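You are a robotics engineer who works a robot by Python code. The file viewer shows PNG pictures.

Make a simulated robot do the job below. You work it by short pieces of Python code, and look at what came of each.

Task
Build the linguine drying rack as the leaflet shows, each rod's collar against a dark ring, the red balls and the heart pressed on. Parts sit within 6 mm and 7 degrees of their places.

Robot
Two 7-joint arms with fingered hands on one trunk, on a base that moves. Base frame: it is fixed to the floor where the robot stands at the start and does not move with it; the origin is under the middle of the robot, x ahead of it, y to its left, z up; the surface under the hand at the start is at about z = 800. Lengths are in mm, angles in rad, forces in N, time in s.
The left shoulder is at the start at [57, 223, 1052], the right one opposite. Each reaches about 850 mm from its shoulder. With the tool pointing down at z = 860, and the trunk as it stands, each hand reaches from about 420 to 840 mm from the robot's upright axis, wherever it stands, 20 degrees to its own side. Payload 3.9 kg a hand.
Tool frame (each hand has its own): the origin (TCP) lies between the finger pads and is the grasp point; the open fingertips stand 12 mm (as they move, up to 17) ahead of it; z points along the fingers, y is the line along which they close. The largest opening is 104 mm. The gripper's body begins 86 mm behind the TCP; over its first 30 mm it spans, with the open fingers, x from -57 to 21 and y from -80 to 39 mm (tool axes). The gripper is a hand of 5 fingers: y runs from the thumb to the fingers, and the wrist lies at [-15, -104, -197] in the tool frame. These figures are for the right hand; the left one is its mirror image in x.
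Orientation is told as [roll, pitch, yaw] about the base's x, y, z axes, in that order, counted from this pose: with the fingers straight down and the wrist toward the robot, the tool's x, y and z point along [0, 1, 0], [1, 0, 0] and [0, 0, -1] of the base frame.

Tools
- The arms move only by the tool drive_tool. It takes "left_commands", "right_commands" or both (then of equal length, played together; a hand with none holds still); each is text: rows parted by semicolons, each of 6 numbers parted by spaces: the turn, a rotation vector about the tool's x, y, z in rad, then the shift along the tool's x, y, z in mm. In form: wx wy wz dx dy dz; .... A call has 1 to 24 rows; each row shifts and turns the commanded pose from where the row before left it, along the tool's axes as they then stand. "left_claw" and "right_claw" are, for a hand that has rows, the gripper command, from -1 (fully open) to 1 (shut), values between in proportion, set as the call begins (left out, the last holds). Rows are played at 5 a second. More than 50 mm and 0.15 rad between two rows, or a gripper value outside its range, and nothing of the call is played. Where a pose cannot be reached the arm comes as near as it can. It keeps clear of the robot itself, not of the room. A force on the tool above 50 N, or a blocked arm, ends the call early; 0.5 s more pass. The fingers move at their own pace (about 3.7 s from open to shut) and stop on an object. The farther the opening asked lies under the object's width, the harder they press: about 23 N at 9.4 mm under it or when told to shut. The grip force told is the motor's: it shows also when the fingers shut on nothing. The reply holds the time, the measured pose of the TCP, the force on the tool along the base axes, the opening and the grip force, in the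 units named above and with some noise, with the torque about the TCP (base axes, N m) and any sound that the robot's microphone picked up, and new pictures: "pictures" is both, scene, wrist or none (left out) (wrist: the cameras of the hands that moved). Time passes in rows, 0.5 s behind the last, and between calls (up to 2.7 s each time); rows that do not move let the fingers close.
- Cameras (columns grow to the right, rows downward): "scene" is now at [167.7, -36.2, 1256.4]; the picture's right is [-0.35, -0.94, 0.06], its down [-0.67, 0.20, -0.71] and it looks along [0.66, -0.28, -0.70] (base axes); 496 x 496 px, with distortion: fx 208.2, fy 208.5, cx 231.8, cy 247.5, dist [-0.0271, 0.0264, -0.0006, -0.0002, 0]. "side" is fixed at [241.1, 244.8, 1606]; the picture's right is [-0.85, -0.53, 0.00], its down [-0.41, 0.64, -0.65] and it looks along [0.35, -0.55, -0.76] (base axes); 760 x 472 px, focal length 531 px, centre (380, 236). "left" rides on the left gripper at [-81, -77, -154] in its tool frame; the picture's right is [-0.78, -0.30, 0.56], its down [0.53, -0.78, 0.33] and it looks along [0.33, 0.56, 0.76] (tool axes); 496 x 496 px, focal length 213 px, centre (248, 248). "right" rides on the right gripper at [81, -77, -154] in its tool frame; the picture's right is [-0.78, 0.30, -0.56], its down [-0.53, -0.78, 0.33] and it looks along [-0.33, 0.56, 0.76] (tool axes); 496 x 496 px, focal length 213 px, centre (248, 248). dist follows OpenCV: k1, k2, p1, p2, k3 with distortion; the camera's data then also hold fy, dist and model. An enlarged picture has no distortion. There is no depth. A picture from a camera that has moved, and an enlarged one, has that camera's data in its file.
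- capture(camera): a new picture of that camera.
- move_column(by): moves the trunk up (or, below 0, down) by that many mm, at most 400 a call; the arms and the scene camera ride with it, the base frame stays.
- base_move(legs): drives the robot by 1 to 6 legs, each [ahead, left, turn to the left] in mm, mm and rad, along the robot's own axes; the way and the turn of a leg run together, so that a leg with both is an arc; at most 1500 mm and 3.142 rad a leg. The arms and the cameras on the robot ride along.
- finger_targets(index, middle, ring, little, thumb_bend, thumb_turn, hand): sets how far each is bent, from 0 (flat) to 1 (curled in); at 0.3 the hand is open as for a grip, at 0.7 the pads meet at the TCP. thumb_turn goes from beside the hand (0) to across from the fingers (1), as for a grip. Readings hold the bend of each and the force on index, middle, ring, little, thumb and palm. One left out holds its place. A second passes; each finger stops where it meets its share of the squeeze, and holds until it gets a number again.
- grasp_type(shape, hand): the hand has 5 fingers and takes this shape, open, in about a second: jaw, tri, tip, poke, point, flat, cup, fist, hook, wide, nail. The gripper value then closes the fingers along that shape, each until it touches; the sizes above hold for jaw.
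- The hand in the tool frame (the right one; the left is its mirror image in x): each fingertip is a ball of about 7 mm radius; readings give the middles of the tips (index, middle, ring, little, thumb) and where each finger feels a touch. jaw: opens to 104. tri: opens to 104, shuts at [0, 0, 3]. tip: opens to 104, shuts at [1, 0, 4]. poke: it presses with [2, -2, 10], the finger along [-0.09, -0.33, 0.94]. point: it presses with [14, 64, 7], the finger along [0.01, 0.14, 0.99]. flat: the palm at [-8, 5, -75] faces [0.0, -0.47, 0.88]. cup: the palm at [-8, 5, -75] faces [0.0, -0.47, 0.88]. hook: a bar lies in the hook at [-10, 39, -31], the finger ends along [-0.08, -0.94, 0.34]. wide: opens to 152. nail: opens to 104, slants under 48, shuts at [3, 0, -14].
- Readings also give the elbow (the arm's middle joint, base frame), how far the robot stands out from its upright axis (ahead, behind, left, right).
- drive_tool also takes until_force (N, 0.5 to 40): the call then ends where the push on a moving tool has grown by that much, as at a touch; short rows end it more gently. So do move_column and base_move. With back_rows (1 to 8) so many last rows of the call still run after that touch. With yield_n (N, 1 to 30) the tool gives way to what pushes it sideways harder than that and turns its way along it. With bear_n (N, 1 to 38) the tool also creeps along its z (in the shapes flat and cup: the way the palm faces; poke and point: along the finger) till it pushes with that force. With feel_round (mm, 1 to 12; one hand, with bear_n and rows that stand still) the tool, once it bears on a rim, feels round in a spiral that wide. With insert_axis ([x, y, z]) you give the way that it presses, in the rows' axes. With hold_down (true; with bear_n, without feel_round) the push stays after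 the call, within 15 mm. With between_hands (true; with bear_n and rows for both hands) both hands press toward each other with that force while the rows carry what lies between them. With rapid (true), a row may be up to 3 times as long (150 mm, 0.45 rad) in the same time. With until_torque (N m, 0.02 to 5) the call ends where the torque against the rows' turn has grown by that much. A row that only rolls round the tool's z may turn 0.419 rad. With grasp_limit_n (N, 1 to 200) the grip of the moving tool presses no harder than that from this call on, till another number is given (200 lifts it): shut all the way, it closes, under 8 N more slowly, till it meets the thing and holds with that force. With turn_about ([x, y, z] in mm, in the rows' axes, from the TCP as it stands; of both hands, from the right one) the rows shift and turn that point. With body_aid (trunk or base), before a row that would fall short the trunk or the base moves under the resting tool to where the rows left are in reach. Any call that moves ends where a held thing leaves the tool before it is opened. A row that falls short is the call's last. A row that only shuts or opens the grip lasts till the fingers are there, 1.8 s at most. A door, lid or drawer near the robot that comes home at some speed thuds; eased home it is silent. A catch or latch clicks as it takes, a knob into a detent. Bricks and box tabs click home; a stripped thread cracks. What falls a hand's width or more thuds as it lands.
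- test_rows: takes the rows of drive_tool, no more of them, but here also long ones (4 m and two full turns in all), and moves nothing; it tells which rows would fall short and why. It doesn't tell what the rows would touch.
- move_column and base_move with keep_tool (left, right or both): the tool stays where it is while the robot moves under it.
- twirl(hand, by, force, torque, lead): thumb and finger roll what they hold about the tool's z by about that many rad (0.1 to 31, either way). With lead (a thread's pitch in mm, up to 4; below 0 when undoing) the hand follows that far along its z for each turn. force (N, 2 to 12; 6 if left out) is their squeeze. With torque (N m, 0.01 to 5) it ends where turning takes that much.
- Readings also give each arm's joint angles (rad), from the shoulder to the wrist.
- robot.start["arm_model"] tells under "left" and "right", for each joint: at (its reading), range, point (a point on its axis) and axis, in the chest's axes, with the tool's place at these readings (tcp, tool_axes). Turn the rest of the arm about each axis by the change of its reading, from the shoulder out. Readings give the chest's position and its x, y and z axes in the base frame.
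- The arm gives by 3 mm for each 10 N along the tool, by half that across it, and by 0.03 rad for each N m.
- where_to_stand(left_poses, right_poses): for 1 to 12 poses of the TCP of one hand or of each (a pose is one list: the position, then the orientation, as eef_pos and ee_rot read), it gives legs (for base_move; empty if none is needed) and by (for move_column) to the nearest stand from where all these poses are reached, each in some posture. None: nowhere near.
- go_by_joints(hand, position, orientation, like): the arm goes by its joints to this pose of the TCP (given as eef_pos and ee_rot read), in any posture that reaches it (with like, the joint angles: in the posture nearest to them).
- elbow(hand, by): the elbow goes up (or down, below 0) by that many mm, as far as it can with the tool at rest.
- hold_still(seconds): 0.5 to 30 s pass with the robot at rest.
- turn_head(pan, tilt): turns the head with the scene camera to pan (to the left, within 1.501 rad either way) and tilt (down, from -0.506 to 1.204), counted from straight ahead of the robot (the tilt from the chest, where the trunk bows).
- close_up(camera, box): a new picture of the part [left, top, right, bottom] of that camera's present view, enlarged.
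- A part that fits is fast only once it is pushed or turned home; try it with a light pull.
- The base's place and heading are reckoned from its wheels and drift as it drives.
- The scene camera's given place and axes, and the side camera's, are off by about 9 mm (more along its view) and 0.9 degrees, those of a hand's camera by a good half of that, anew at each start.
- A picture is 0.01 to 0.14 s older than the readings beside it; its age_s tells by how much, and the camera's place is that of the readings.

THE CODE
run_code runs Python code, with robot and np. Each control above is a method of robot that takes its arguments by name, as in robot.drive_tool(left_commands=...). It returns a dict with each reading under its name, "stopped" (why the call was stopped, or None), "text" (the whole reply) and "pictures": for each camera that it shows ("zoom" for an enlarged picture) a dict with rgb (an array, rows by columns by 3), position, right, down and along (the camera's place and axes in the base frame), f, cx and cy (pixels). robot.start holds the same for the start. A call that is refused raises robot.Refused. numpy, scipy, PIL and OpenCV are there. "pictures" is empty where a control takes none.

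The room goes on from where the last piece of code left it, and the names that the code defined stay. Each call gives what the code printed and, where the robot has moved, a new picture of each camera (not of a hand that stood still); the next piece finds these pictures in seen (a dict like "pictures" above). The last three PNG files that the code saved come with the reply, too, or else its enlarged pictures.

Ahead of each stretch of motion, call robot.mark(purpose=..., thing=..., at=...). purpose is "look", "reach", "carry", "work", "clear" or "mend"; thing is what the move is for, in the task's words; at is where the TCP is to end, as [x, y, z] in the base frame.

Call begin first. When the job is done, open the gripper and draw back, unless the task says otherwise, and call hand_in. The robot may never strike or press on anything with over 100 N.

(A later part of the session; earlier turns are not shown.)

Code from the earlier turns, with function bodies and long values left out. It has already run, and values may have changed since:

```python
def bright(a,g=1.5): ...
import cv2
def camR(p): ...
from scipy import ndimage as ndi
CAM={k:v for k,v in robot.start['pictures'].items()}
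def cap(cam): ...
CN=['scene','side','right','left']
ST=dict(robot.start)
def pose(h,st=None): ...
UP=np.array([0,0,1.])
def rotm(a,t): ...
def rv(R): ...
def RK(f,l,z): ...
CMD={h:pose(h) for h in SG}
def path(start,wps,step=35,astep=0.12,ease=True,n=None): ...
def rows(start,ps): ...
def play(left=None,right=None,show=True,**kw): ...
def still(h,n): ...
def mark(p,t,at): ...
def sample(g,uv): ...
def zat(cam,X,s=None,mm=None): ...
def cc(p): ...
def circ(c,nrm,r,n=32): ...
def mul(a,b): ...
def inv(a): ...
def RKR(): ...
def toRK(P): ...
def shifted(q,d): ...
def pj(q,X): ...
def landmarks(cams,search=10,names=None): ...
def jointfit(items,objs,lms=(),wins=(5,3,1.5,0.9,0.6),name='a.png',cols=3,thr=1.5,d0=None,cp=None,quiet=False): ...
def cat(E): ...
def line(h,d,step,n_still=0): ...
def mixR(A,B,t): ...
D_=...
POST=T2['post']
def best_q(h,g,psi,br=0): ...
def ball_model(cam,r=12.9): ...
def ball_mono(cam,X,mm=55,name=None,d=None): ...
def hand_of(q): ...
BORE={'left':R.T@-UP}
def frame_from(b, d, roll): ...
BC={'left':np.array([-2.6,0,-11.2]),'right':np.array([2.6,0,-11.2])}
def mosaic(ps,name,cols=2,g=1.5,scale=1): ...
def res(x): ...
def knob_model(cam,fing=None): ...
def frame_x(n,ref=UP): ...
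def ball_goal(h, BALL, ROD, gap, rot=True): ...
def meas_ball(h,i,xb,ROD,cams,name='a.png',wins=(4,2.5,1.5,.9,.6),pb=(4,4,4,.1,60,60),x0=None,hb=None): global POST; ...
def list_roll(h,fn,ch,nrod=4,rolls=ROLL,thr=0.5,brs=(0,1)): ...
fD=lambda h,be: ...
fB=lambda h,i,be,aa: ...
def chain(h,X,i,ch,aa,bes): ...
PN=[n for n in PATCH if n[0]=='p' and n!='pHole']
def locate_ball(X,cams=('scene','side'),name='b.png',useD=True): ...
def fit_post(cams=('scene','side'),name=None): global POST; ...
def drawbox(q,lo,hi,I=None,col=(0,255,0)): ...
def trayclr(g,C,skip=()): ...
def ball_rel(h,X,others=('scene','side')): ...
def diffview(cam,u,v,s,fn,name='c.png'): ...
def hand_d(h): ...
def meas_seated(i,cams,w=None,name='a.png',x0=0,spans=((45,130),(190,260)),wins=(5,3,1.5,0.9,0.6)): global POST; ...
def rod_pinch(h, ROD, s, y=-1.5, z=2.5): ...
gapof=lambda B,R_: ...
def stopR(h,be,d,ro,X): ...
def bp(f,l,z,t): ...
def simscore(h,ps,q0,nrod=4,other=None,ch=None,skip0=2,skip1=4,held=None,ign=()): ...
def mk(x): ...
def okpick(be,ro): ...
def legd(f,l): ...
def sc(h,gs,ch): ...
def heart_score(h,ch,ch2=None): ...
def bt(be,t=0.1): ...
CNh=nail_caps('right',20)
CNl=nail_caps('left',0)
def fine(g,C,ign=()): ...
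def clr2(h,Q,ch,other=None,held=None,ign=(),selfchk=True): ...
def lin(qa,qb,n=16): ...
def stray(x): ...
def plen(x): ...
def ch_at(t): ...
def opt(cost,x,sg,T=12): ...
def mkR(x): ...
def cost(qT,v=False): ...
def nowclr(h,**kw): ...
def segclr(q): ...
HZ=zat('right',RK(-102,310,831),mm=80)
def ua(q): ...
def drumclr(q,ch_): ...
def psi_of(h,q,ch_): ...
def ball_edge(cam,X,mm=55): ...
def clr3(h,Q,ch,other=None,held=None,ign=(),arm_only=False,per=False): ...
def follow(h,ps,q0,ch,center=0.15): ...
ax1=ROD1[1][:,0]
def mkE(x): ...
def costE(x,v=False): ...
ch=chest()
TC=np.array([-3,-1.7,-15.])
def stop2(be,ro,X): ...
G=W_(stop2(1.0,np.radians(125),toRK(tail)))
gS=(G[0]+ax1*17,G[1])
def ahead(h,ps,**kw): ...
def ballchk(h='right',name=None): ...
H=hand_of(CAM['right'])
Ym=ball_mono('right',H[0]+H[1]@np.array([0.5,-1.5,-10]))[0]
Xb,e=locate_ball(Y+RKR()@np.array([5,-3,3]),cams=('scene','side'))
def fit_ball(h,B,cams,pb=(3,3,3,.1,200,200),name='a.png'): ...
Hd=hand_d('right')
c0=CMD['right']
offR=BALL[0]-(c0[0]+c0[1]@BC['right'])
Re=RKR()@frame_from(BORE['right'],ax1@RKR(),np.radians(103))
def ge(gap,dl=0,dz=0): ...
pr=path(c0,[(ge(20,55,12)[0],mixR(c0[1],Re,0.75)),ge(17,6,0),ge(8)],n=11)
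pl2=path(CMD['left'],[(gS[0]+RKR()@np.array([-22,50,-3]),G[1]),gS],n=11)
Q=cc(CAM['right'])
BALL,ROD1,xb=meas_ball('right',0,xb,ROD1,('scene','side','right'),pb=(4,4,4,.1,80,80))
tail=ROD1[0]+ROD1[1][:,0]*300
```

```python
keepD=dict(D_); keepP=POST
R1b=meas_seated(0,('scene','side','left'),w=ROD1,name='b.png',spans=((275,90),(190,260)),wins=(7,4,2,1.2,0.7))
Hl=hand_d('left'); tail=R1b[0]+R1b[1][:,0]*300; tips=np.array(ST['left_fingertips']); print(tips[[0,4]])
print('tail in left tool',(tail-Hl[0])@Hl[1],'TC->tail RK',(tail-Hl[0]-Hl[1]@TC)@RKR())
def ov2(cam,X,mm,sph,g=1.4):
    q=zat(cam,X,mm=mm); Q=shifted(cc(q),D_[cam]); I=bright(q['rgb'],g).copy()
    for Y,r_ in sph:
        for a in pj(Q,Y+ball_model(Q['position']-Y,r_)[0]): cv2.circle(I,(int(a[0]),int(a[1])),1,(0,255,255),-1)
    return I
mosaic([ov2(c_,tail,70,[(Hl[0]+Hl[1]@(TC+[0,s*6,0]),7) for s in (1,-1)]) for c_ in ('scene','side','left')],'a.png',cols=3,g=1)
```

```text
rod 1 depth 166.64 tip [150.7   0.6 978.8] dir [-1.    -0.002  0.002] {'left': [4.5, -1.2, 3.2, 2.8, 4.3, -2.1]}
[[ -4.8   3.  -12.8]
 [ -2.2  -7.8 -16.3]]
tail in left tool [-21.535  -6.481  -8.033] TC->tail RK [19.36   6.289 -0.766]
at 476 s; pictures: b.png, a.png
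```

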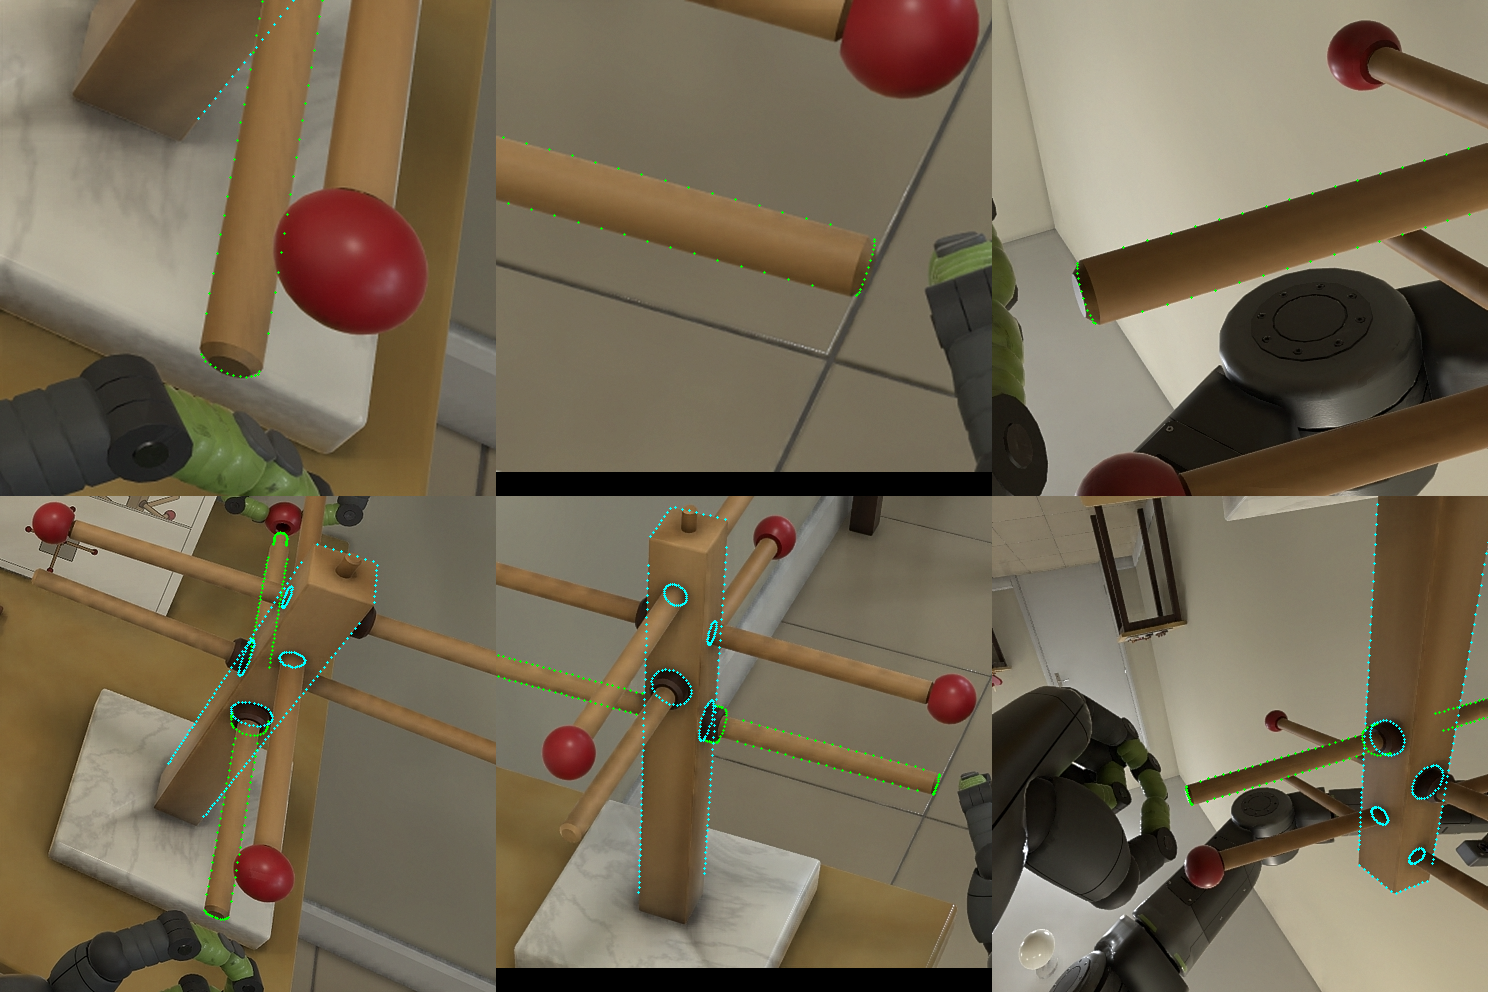

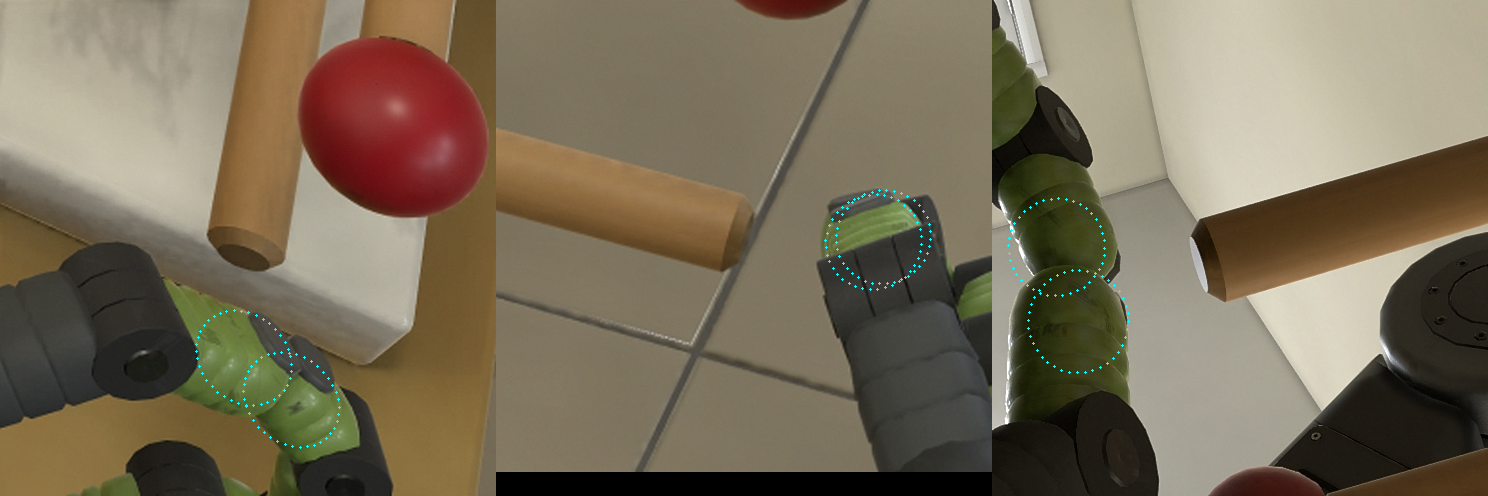

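```python
ax1=ROD1[1][:,0]
g1=ball_goal('right',BALL,ROD1,3,rot=False); g2=ball_goal('right',BALL,ROD1,-6,rot=False)
pr=path(CMD['right'],[g1],step=2.2,ease=False)+path(g1,[g2],step=1.5,ease=False)
cl0=CMD['left']; pl=path(cl0,[(cl0[0]+RKR()@np.array([5,7.5,0.3]),cl0[1]),(cl0[0]+RKR()@np.array([9.9,7.9,0.3]),cl0[1])],n=len(pr))
mark('work','red ball',g2[0]+ax1*6)
r=play(left=pl,right=pr,until_force=2.2)
Rk=ROD1
BALL,R_,xb=meas_ball('right',0,xb,ROD1,('scene','side','right'),pb=(3,3,3,.1,40,40))
mosaic([bright(zat(c_,tail,mm=60)['rgb'],1.4) for c_ in ('scene','side','left')],'b.png',cols=3,g=1)
```

```text
t 478.3 stopped: None {'right_touch': [[-0.8, 10.6, -7.6], None, None, None, [-0.3, -12.5, -8.3]], "left joints allow a turn about the tool's z of": [0.873, -0.873], "right joints allow a turn about the tool's z of": [3.316, -0.698], 'stops so far': 1}
  left pos [ 462.3 -478.8  988.3] rpy [ 2.572  0.612 -1.419] err [ 0.5 -1.6 -1.8] [ 0.001 -0.001 -0.003] F [-0.9, -0.4, 0.2] T [0.02, 0.0, 0.05] w 0.0 gf 3.5 ff [0.1, 0.1, 0.0, 0.0, 0.0, 0.0]
    q [0.908, -0.019, -2.065, 1.58, -2.258, -0.574, 0.428] elbow [151.2, -97.9, 1039.4] chest [136.9, -452.3, 1249.7]
  right pos [ 761.7 -426.9  970.1] rpy [0.475 0.226 1.71 ] err [2.  1.4 1.4] [ 0.001 -0.001  0.005] F [0.4, 0.0, 0.2] T [0.03, -0.01, -0.03] w 16.3 gf 6.7 ff [7.4, 0.0, 0.0, 0.0, 7.6, 0.1]
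    q [1.021, 1.309, -1.126, 1.166, 2.075, -1.504, -0.806] elbow [638.1, -667.6, 1202.9] chest [136.9, -452.3, 1249.7]
gap -6.50 mouth off (RK) [-0.   -0.11 -0.49] bore-axis (RK) [0.001 0.033 0.001] | rod depth 168.67 post top [   0.4    0.1 1099.5]
ball in hand [  1.11  -2.42 -10.44] [0.891 0.022 0.454]
at 478 s; pictures: scene, right, left, side, a.png, b.png
```

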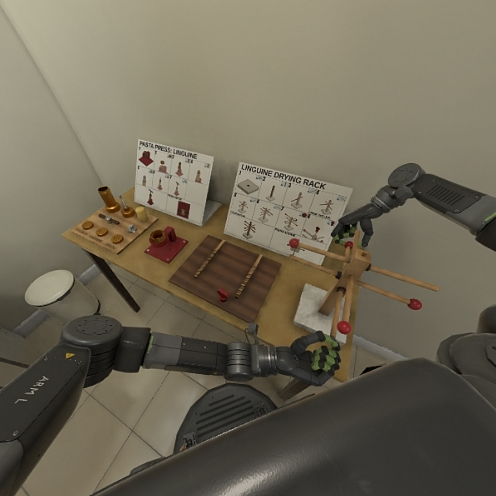

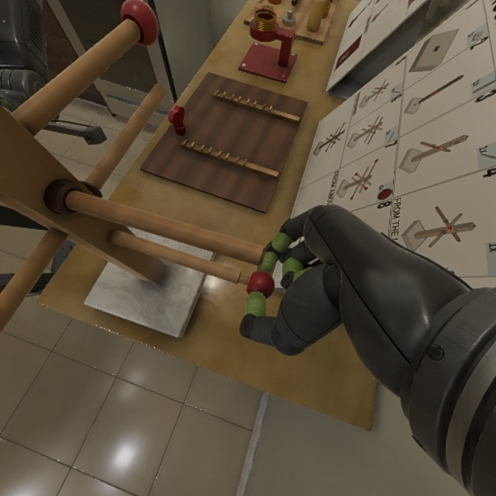

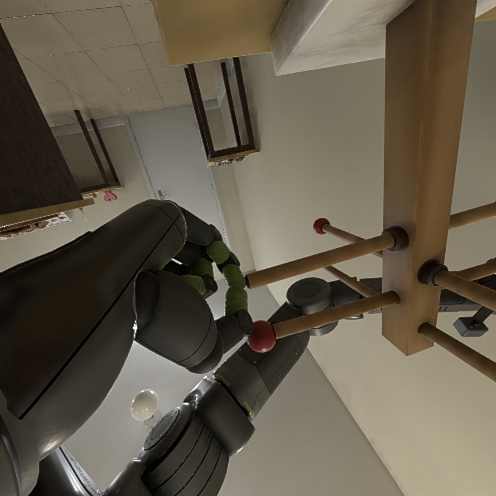

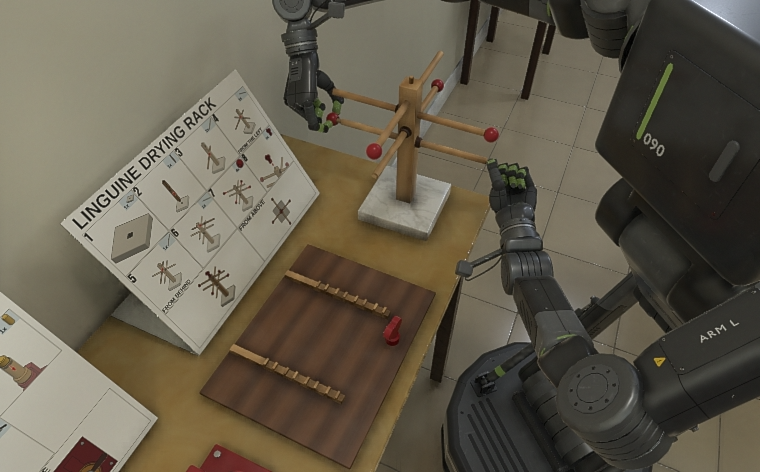

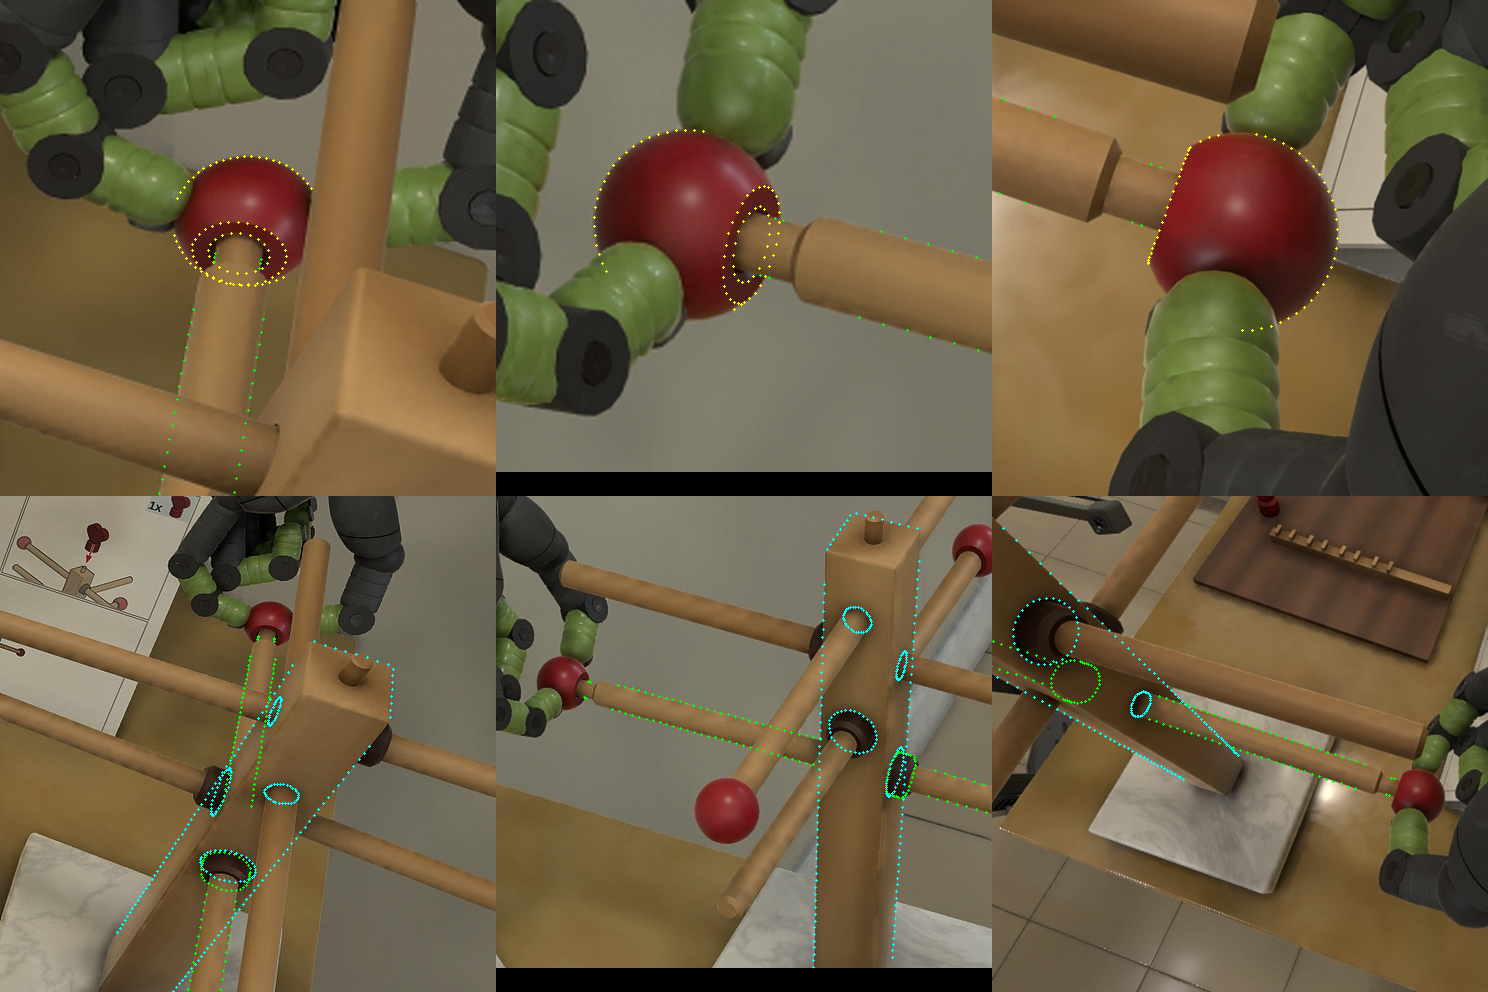

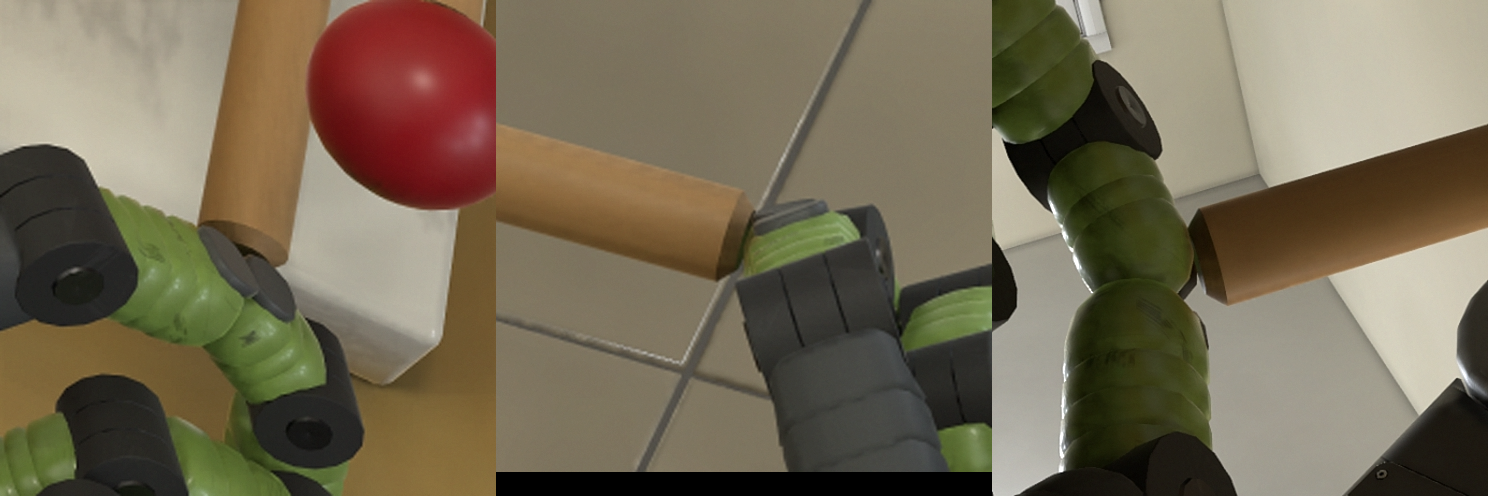

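```python
r=play(right=line('right',ax1*7.0+UP*0.3,1.2,1),until_force=2.5)
for c_ in CN: cap(c_)
H=hand_of(CAM['right']); Ym=ball_mono('right',H[0]+H[1]@np.array([0.8,-2,-10.3]))[0]; print((Ym-H[0])@H[1],ST['right_fingertips'],ST['left_force'])
mosaic([bright(zat('right',H[0]+H[1]@np.array([2.4,-1,-9]),mm=55)['rgb'],1.5)]+[bright(zat(c_,ROD1[0],mm=70)['rgb'],1.4) for c_ in ('scene','side')]+[bright(zat(c_,RK(150,0,1030),mm=140)['rgb'],1.5) for c_ in ('right','scene','side')],'a.png',cols=3,g=1)
```

```text
t 479.9 stopped: None {'right_touch': [[-1.0, 11.1, -8.2], None, None, None, [-0.3, -13.2, -8.5]], "right joints allow a turn about the tool's z of": [3.316, -0.698], 'stops so far': 1}
  right pos [ 755.8 -428.9  970.9] rpy [0.475 0.226 1.71 ] err [3.  0.5 1.9] [ 0.001 -0.001  0.005] F [1.8, 0.5, -0.3] T [0.03, 0.0, -0.02] w 16.3 gf 6.6 ff [7.8, 0.0, 0.0, 0.1, 7.8, 0.1]
    q [1.007, 1.332, -1.124, 1.215, 2.086, -1.485, -0.789] elbow [637.4, -674.6, 1204.7] chest [137.1, -452.3, 1249.7]
[  0.877  -2.366 -10.503] [[3.0, 15.8, -13.4], [-9.5, -1.6, -58.3], [-25.3, -4.4, -66.0], [-36.5, -6.1, -69.6], [2.0, -18.5, -14.6]] [-1.4, -0.3, -0.7]
at 480 s; pictures: scene, right, side, a.png
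```

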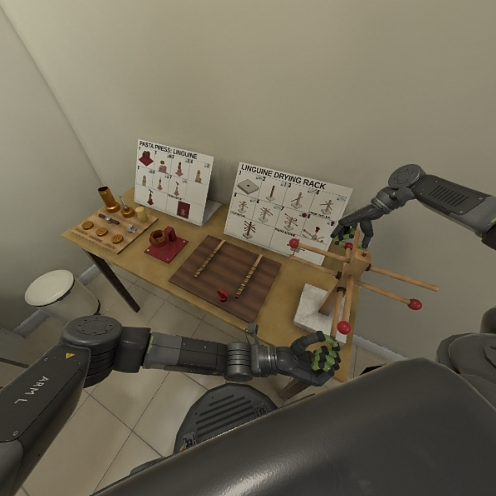

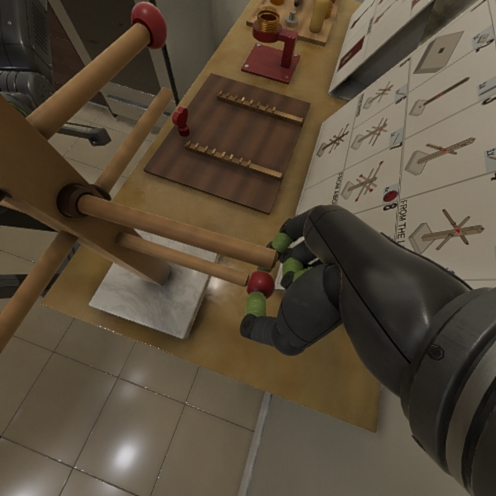

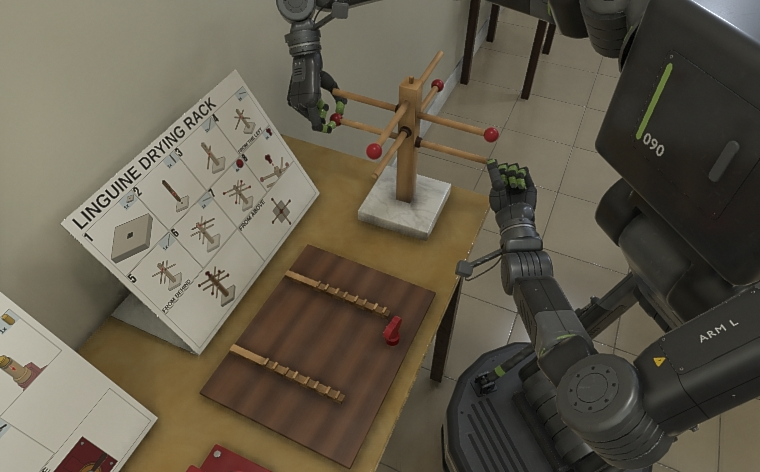

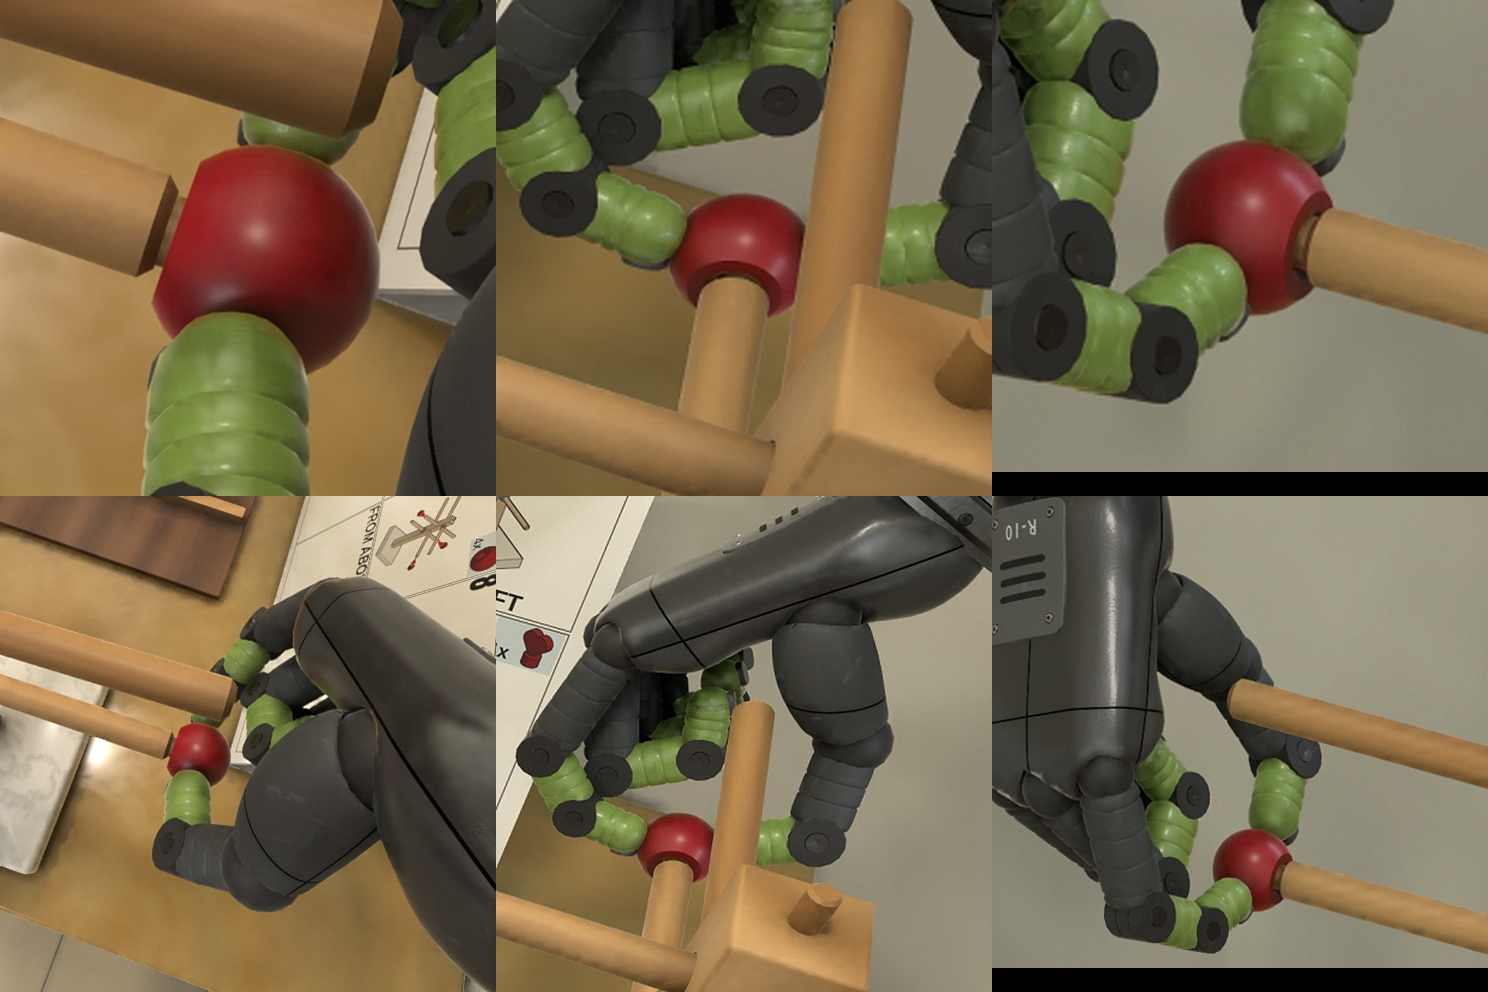

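```python
p0=pose('right')[0].copy()
r=play(right=still('right',1)+line('right',ax1*5.2,0.65,1),until_force=5.5,grasp_limit_n=14)
print('moved',(pose('right')[0]-p0)@ax1,'left F',ST['left_force'])
for c_ in CN: cap(c_)
H=hand_of(CAM['right'])
mosaic([bright(zat('right',H[0]+H[1]@np.array([2.4,-1,-9]),mm=55)['rgb'],1.5)]+[bright(zat(c_,ROD1[0],mm=70)['rgb'],1.4) for c_ in ('scene','side')]+[bright(zat(c_,tail,mm=60)['rgb'],1.4) for c_ in ('left','side')]+[bright(zat('side',RK(-15,0,980),mm=70)['rgb'],1.4)],'a.png',cols=3,g=1)
```

```text
t 482.3 stopped: None {'left_touch': [[-7.5, -1.4, -11.3], None, None, None, None], 'right_touch': [[0.0, 11.5, -6.8], None, None, None, [0.0, -12.9, -7.3]], "right joints allow a turn about the tool's z of": [3.316, -0.698], 'heard': 'snap', 'stops so far': 1}
  right pos [ 752.  -430.6  970.3] rpy [0.475 0.224 1.703] err [ 4.3 -0.4  1.3] [ 0.003 -0.001 -0.002] F [5.9, 0.4, 0.4] T [-0.01, 0.06, -0.06] w 15.9 gf 13.4 ff [15.2, 0.0, 0.1, 0.1, 15.0, 0.1]
    q [0.998, 1.342, -1.124, 1.234, 2.091, -1.47, -0.78] elbow [638.2, -676.6, 1203.6] chest [137.0, -452.3, 1249.7]
moved 4.014124850126802 left F [-5.8, -0.8, 1.1]
at 482 s; pictures: scene, right, side, a.png
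```

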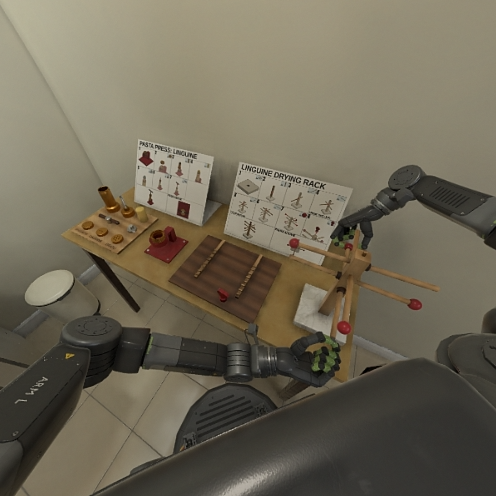

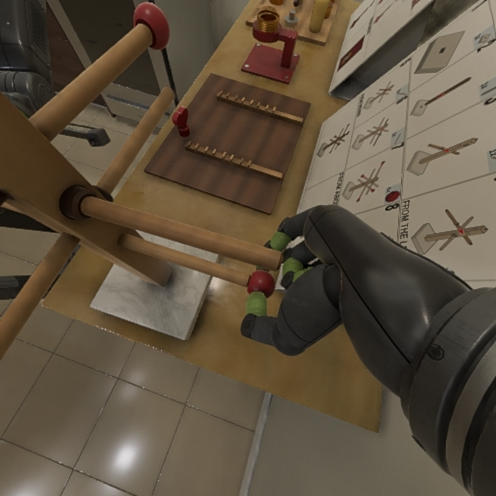

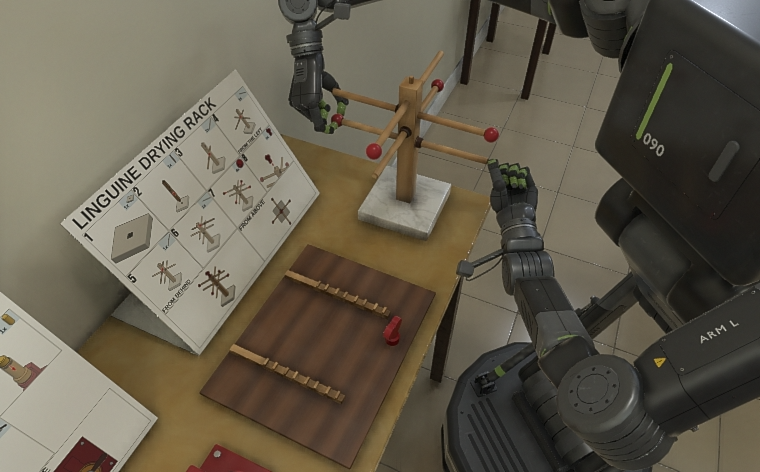

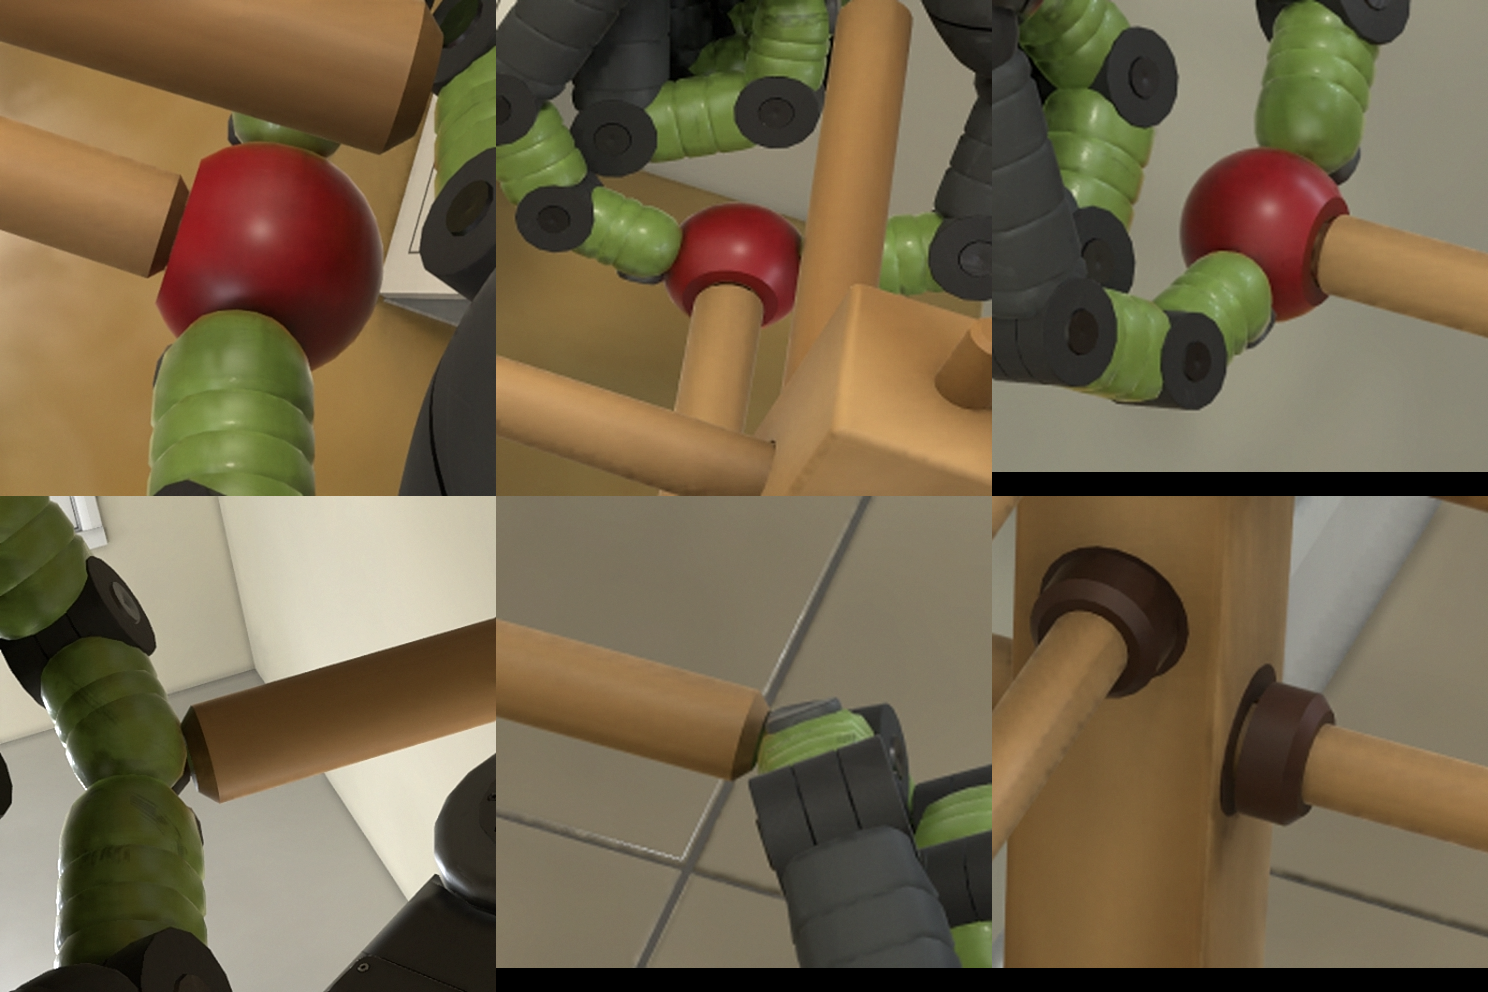

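```python
r=play(right=line('right',-ax1*5.6,1.2,3)); print(ST['left_force'])
for c_ in CN: cap(c_)
H=hand_of(CAM['right'])
mosaic([bright(zat('right',H[0]+H[1]@np.array([2.4,-1,-9]),mm=55)['rgb'],1.5)]+[bright(zat(c_,RK(-15,0,980),mm=70)['rgb'],1.5) for c_ in ('left','side')]+[bright(zat(c_,RK(-97,306.5,835),mm=80)['rgb'],1.4) for c_ in ('right','scene','side')],'a.png',cols=3,g=1)
```

```text
t 484.0 stopped: None {'left_mean force': [-0.43, -0.03, 0.1], 'right_mean force': [-1.54, -0.11, 0.25], 'right_touch': [[0.5, 10.3, -6.6], None, None, None, [1.2, -13.0, -8.2]], "right joints allow a turn about the tool's z of": [3.316, -0.698], 'stops so far': 1}
  right pos [ 756.  -427.9  969. ] rpy [0.477 0.226 1.712] err [2.8 1.4 0. ] [0.001 0.    0.006] F [-2.5, -1.0, 0.4] T [-0.02, 0.0, 0.05] w 15.2 gf 14.1 ff [14.2, 0.1, 0.1, 0.0, 13.7, 0.1]
    q [1.004, 1.328, -1.122, 1.21, 2.084, -1.487, -0.792] elbow [637.3, -670.8, 1206.1] chest [136.6, -452.4, 1249.6]
[-0.3, -0.3, 1.7]
at 484 s; pictures: scene, side, a.png
```

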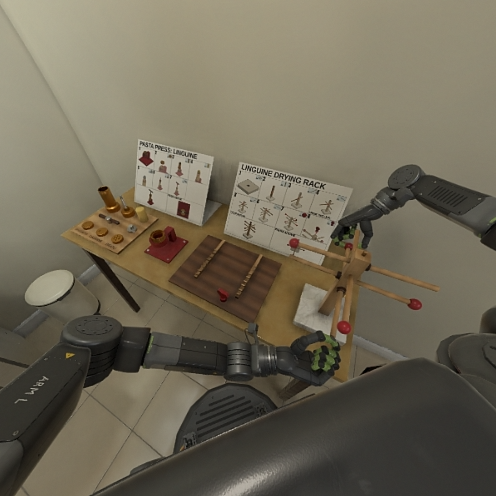

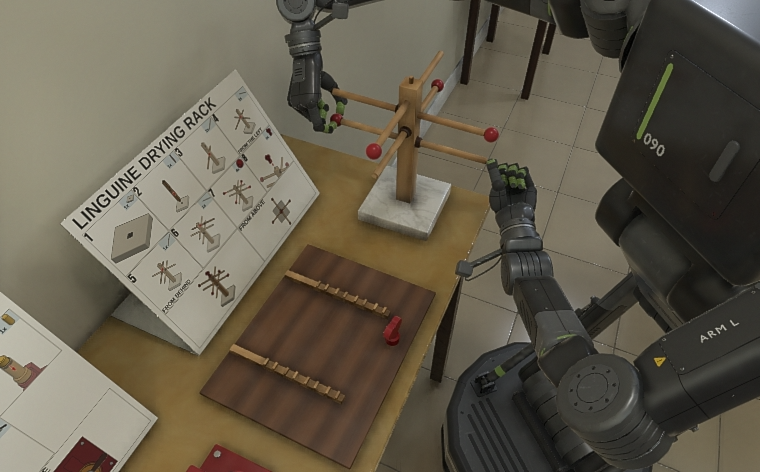

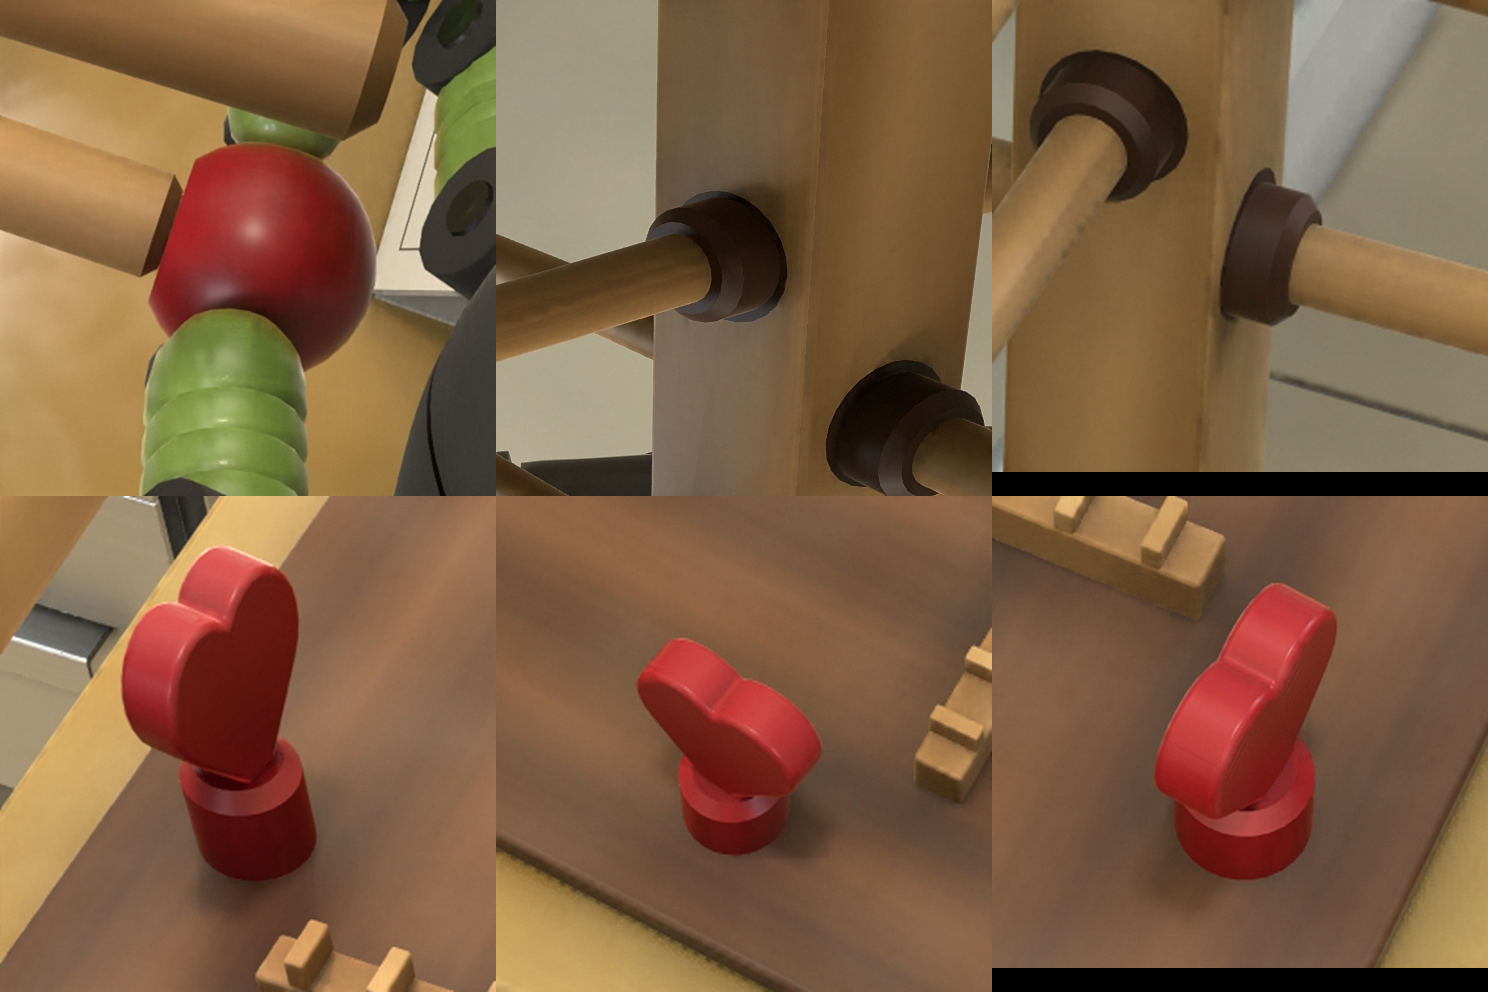

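```python
HPAR=dict(R=11.,h=14.,r=11.,a=9.,zc=42.,z0=15.,t=6.)
def heart_outline(p,n=16):
    r,a,zc,z0=p['r'],p['a'],p['zc'],p['z0']; d=np.hypot(a,zc-z0); th0=np.arctan2(z0-zc,-a)+np.arccos(r/d); th1=np.arccos(-a/r)-0.1
    th=np.linspace(th0,th1,n); P=np.c_[a+r*np.cos(th),zc+r*np.sin(th)]; N=np.c_[np.cos(th),np.sin(th)]
    s=np.linspace(0.3,0.9,6)[:,None]; P=np.r_[np.array([0,z0])+s*(P[0]-[0,z0]),P]; N=np.r_[np.repeat(N[:1],6,0),N]
    return np.r_[P,P*[-1,1]],np.r_[N,N*[-1,1]]
def in_heart(y,z,p,m=0.):
    r,a,zc,z0=p['r']+m,p['a'],p['zc'],p['z0']-1.5*m; y=np.abs(y); P,N=heart_outline(p)
    return (np.hypot(y-a,z-zc)<r)|((z<zc)&((y*N[0,0]+(z-z0)*N[0,1])<0))
def heart_model(cam,p=None,fing=None):
    p=p or HPAR; O,N=heart_outline(p); E=[]; ez=np.array([0,0,1.]); sg=np.sign(cam[0])
    for s in (1,-1):
        P=np.c_[np.full(len(O),s*p['t']),O]; Nn=np.c_[np.zeros(len(O)),N]; T=np.c_[np.zeros(len(O)),-N[:,1],N[:,0]]; v=cam-P; v/=np.linalg.norm(v,axis=1)[:,None]
        f1=v[:,0]*s>0; f2=(v*Nn).sum(1)>0; k=f1!=f2; P=P-0.15*(Nn+[s,0,0]); E.append((P[k],T[k]))
    c=cam[:2]; d=np.linalg.norm(c); al=np.arctan2(c[1],c[0]); be=np.arccos(p['R']/d)
    for s in (1,-1):
        z=np.linspace(1.5,p['h']-1,7); E.append((np.c_[np.full(7,p['R']*np.cos(al+s*be)),np.full(7,p['R']*np.sin(al+s*be)),z],np.tile(ez,(7,1))))
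    for z in (0,p['h']):
        P,T=circ(ez*z,ez,p['R'],40); k=(P[:,:2]@c>p['R']**2) if (cam[2]>0 or z>0) else (P[:,:2]@c<p['R']**2); E.append((P[k],T[k]))
    P,T=cat(E); v=cam-P; v/=np.linalg.norm(v,axis=1)[:,None]; S=P[:,None]+v[:,None]*np.arange(1.5,60,1.)[None,:,None]
    k=~((np.abs(S[...,0])<p['t']-0.3)&in_heart(S[...,1],S[...,2],p,-0.3)).any(1)
    for F,r_ in (fing or []): k&=(np.linalg.norm(np.cross(F-P,v),axis=1)>r_)|(((F-P)*v).sum(1)<0)
    return P[k],T[k]
def fit_heart(Hh,cams,pb=(4,4,2,30,30,150),name='a.png',fing=None,wins=(4,2.5,1.5,.9,.6),extra=(),objs={},p=None,quiet=True):
    its=[(zat(c_,Hh[0]+Hh[1][:,2]*22,mm=85),{'heart':lambda cam:heart_model(cam,p,fing)}) for c_ in cams]+list(extra)
    T,D=jointfit(its,{'heart':Hh+(pb,),**objs},landmarks([c_ for c_ in cams if c_ in('scene','side')],names=PN),d0=D_,wins=wins,name=name,cols=len(cams),quiet=quiet); D_.update(D); return T
HH=fit_heart((RK(-97,306.5,808.4),RKR()@rotm(UP,-0.11)),('scene','side','right'),pb=(4,4,1,3,3,150))['heart']; print(toRK(HH[0]),rv(RKR().T@HH[1]))
# face-on picture from before, for the shape
HZ['cam']='right'
T,D=jointfit([(HZ,{'heart':heart_model})],{'heart':(HH[0]+RKR()@np.array([-5.5,3.5,-4.6]),HH[1],(4,4,4,10,10,10))},name='b.png',quiet=True)
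```

```text
[-98.544 307.704 807.515] [ 0.001  0.001 -0.149]
at 484 s; pictures: a.png, b.png
```

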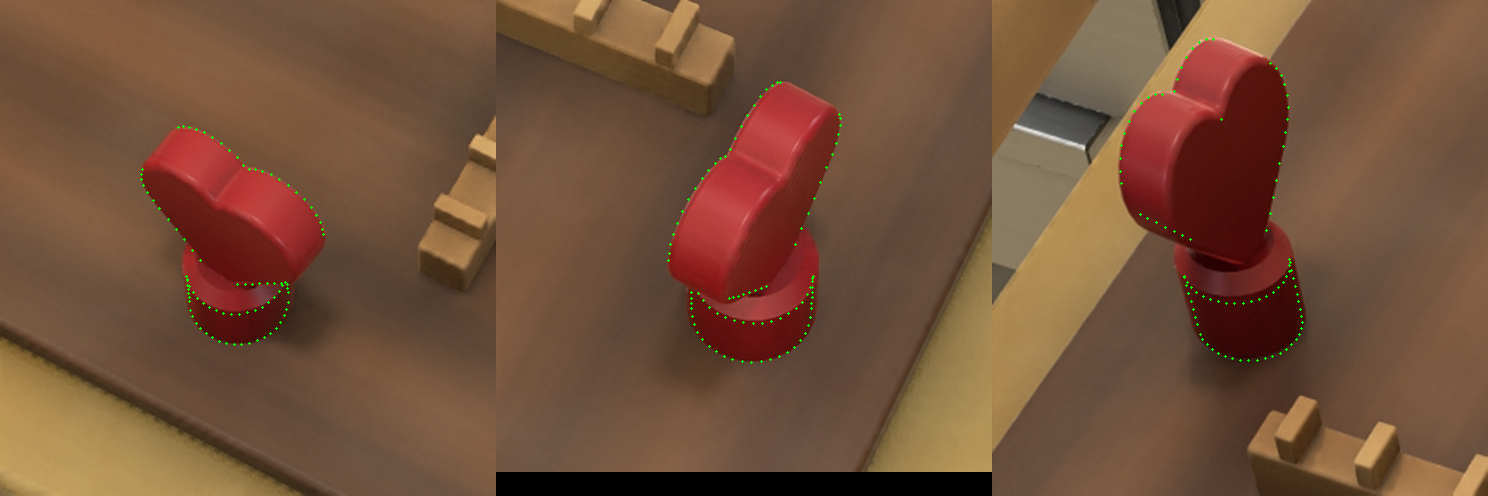

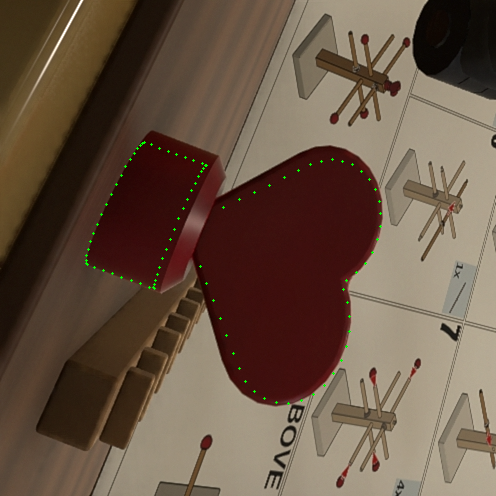

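```python
HPAR.update(R=12.,h=14.,r=12.,a=9.3,zc=41.,z0=13.,t=6.)
for it in range(3):
    HH=fit_heart(HH,('scene','side','right'),pb=(4,4,1,3,3,150),wins=(2.5,1.5,.9,.6))['heart']
    T,D=jointfit([(HZ,{'heart':heart_model})],{'heart':(HH[0]+RKR()@np.array([-5.5,3.5,-4.6]),HH[1],(2,3,3,10,10,10))},name='b.png',quiet=True)
    V=[(shifted(cc(q),D_[c_]),q['rgb'],HH) for c_ in ('scene','side','right') for q in [zat(c_,HH[0]+UP*22,mm=85)]]+[(shifted(cc(HZ),D['right']),HZ['rgb'],T['heart'])]
    GM=[np.sqrt(sum(ndi.gaussian_gradient_magnitude(np.asarray(v[1])[...,c].astype(float),2.0)**2 for c in range(3)))**0.5 for v in V]
    def score(p): return sum(sample(g,pj(q,Hh[0]+heart_model((q['position']-Hh[0])@Hh[1],p)[0]@Hh[1].T)[None]).mean() for (q,_,Hh),g in zip(V,GM))
    if it==2: break
    b=score(HPAR)
    for st in (0.4,0.2,0.2,0.1):
        for k in HPAR:
            for s in (st,-st):
                p={**HPAR,k:HPAR[k]+s}; c=score(p)
                if c>b: b=c; HPAR.update(p)
    print({k:round(v,1) for k,v in HPAR.items()},toRK(HH[0]),rv(RKR().T@HH[1]))
print(toRK(HH[0]),rv(RKR().T@HH[1]))
```

```text
{'R': 12.0, 'h': 14.9, 'r': 12.1, 'a': 9.6, 'zc': 40.5, 'z0': 12.7, 't': 5.6} [-98.165 306.998 807.899] [ 0.003 -0.001 -0.124]
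{'R': 12.0, 'h': 15.2, 'r': 12.4, 'a': 8.9, 'zc': 39.9, 'z0': 12.9, 't': 5.6} [-98.119 307.169 808.132] [ 0.001 -0.003 -0.141]
[-98.087 307.195 808.138] [-0.002 -0.004 -0.151]
at 484 s; pictures: a.png, b.png
```

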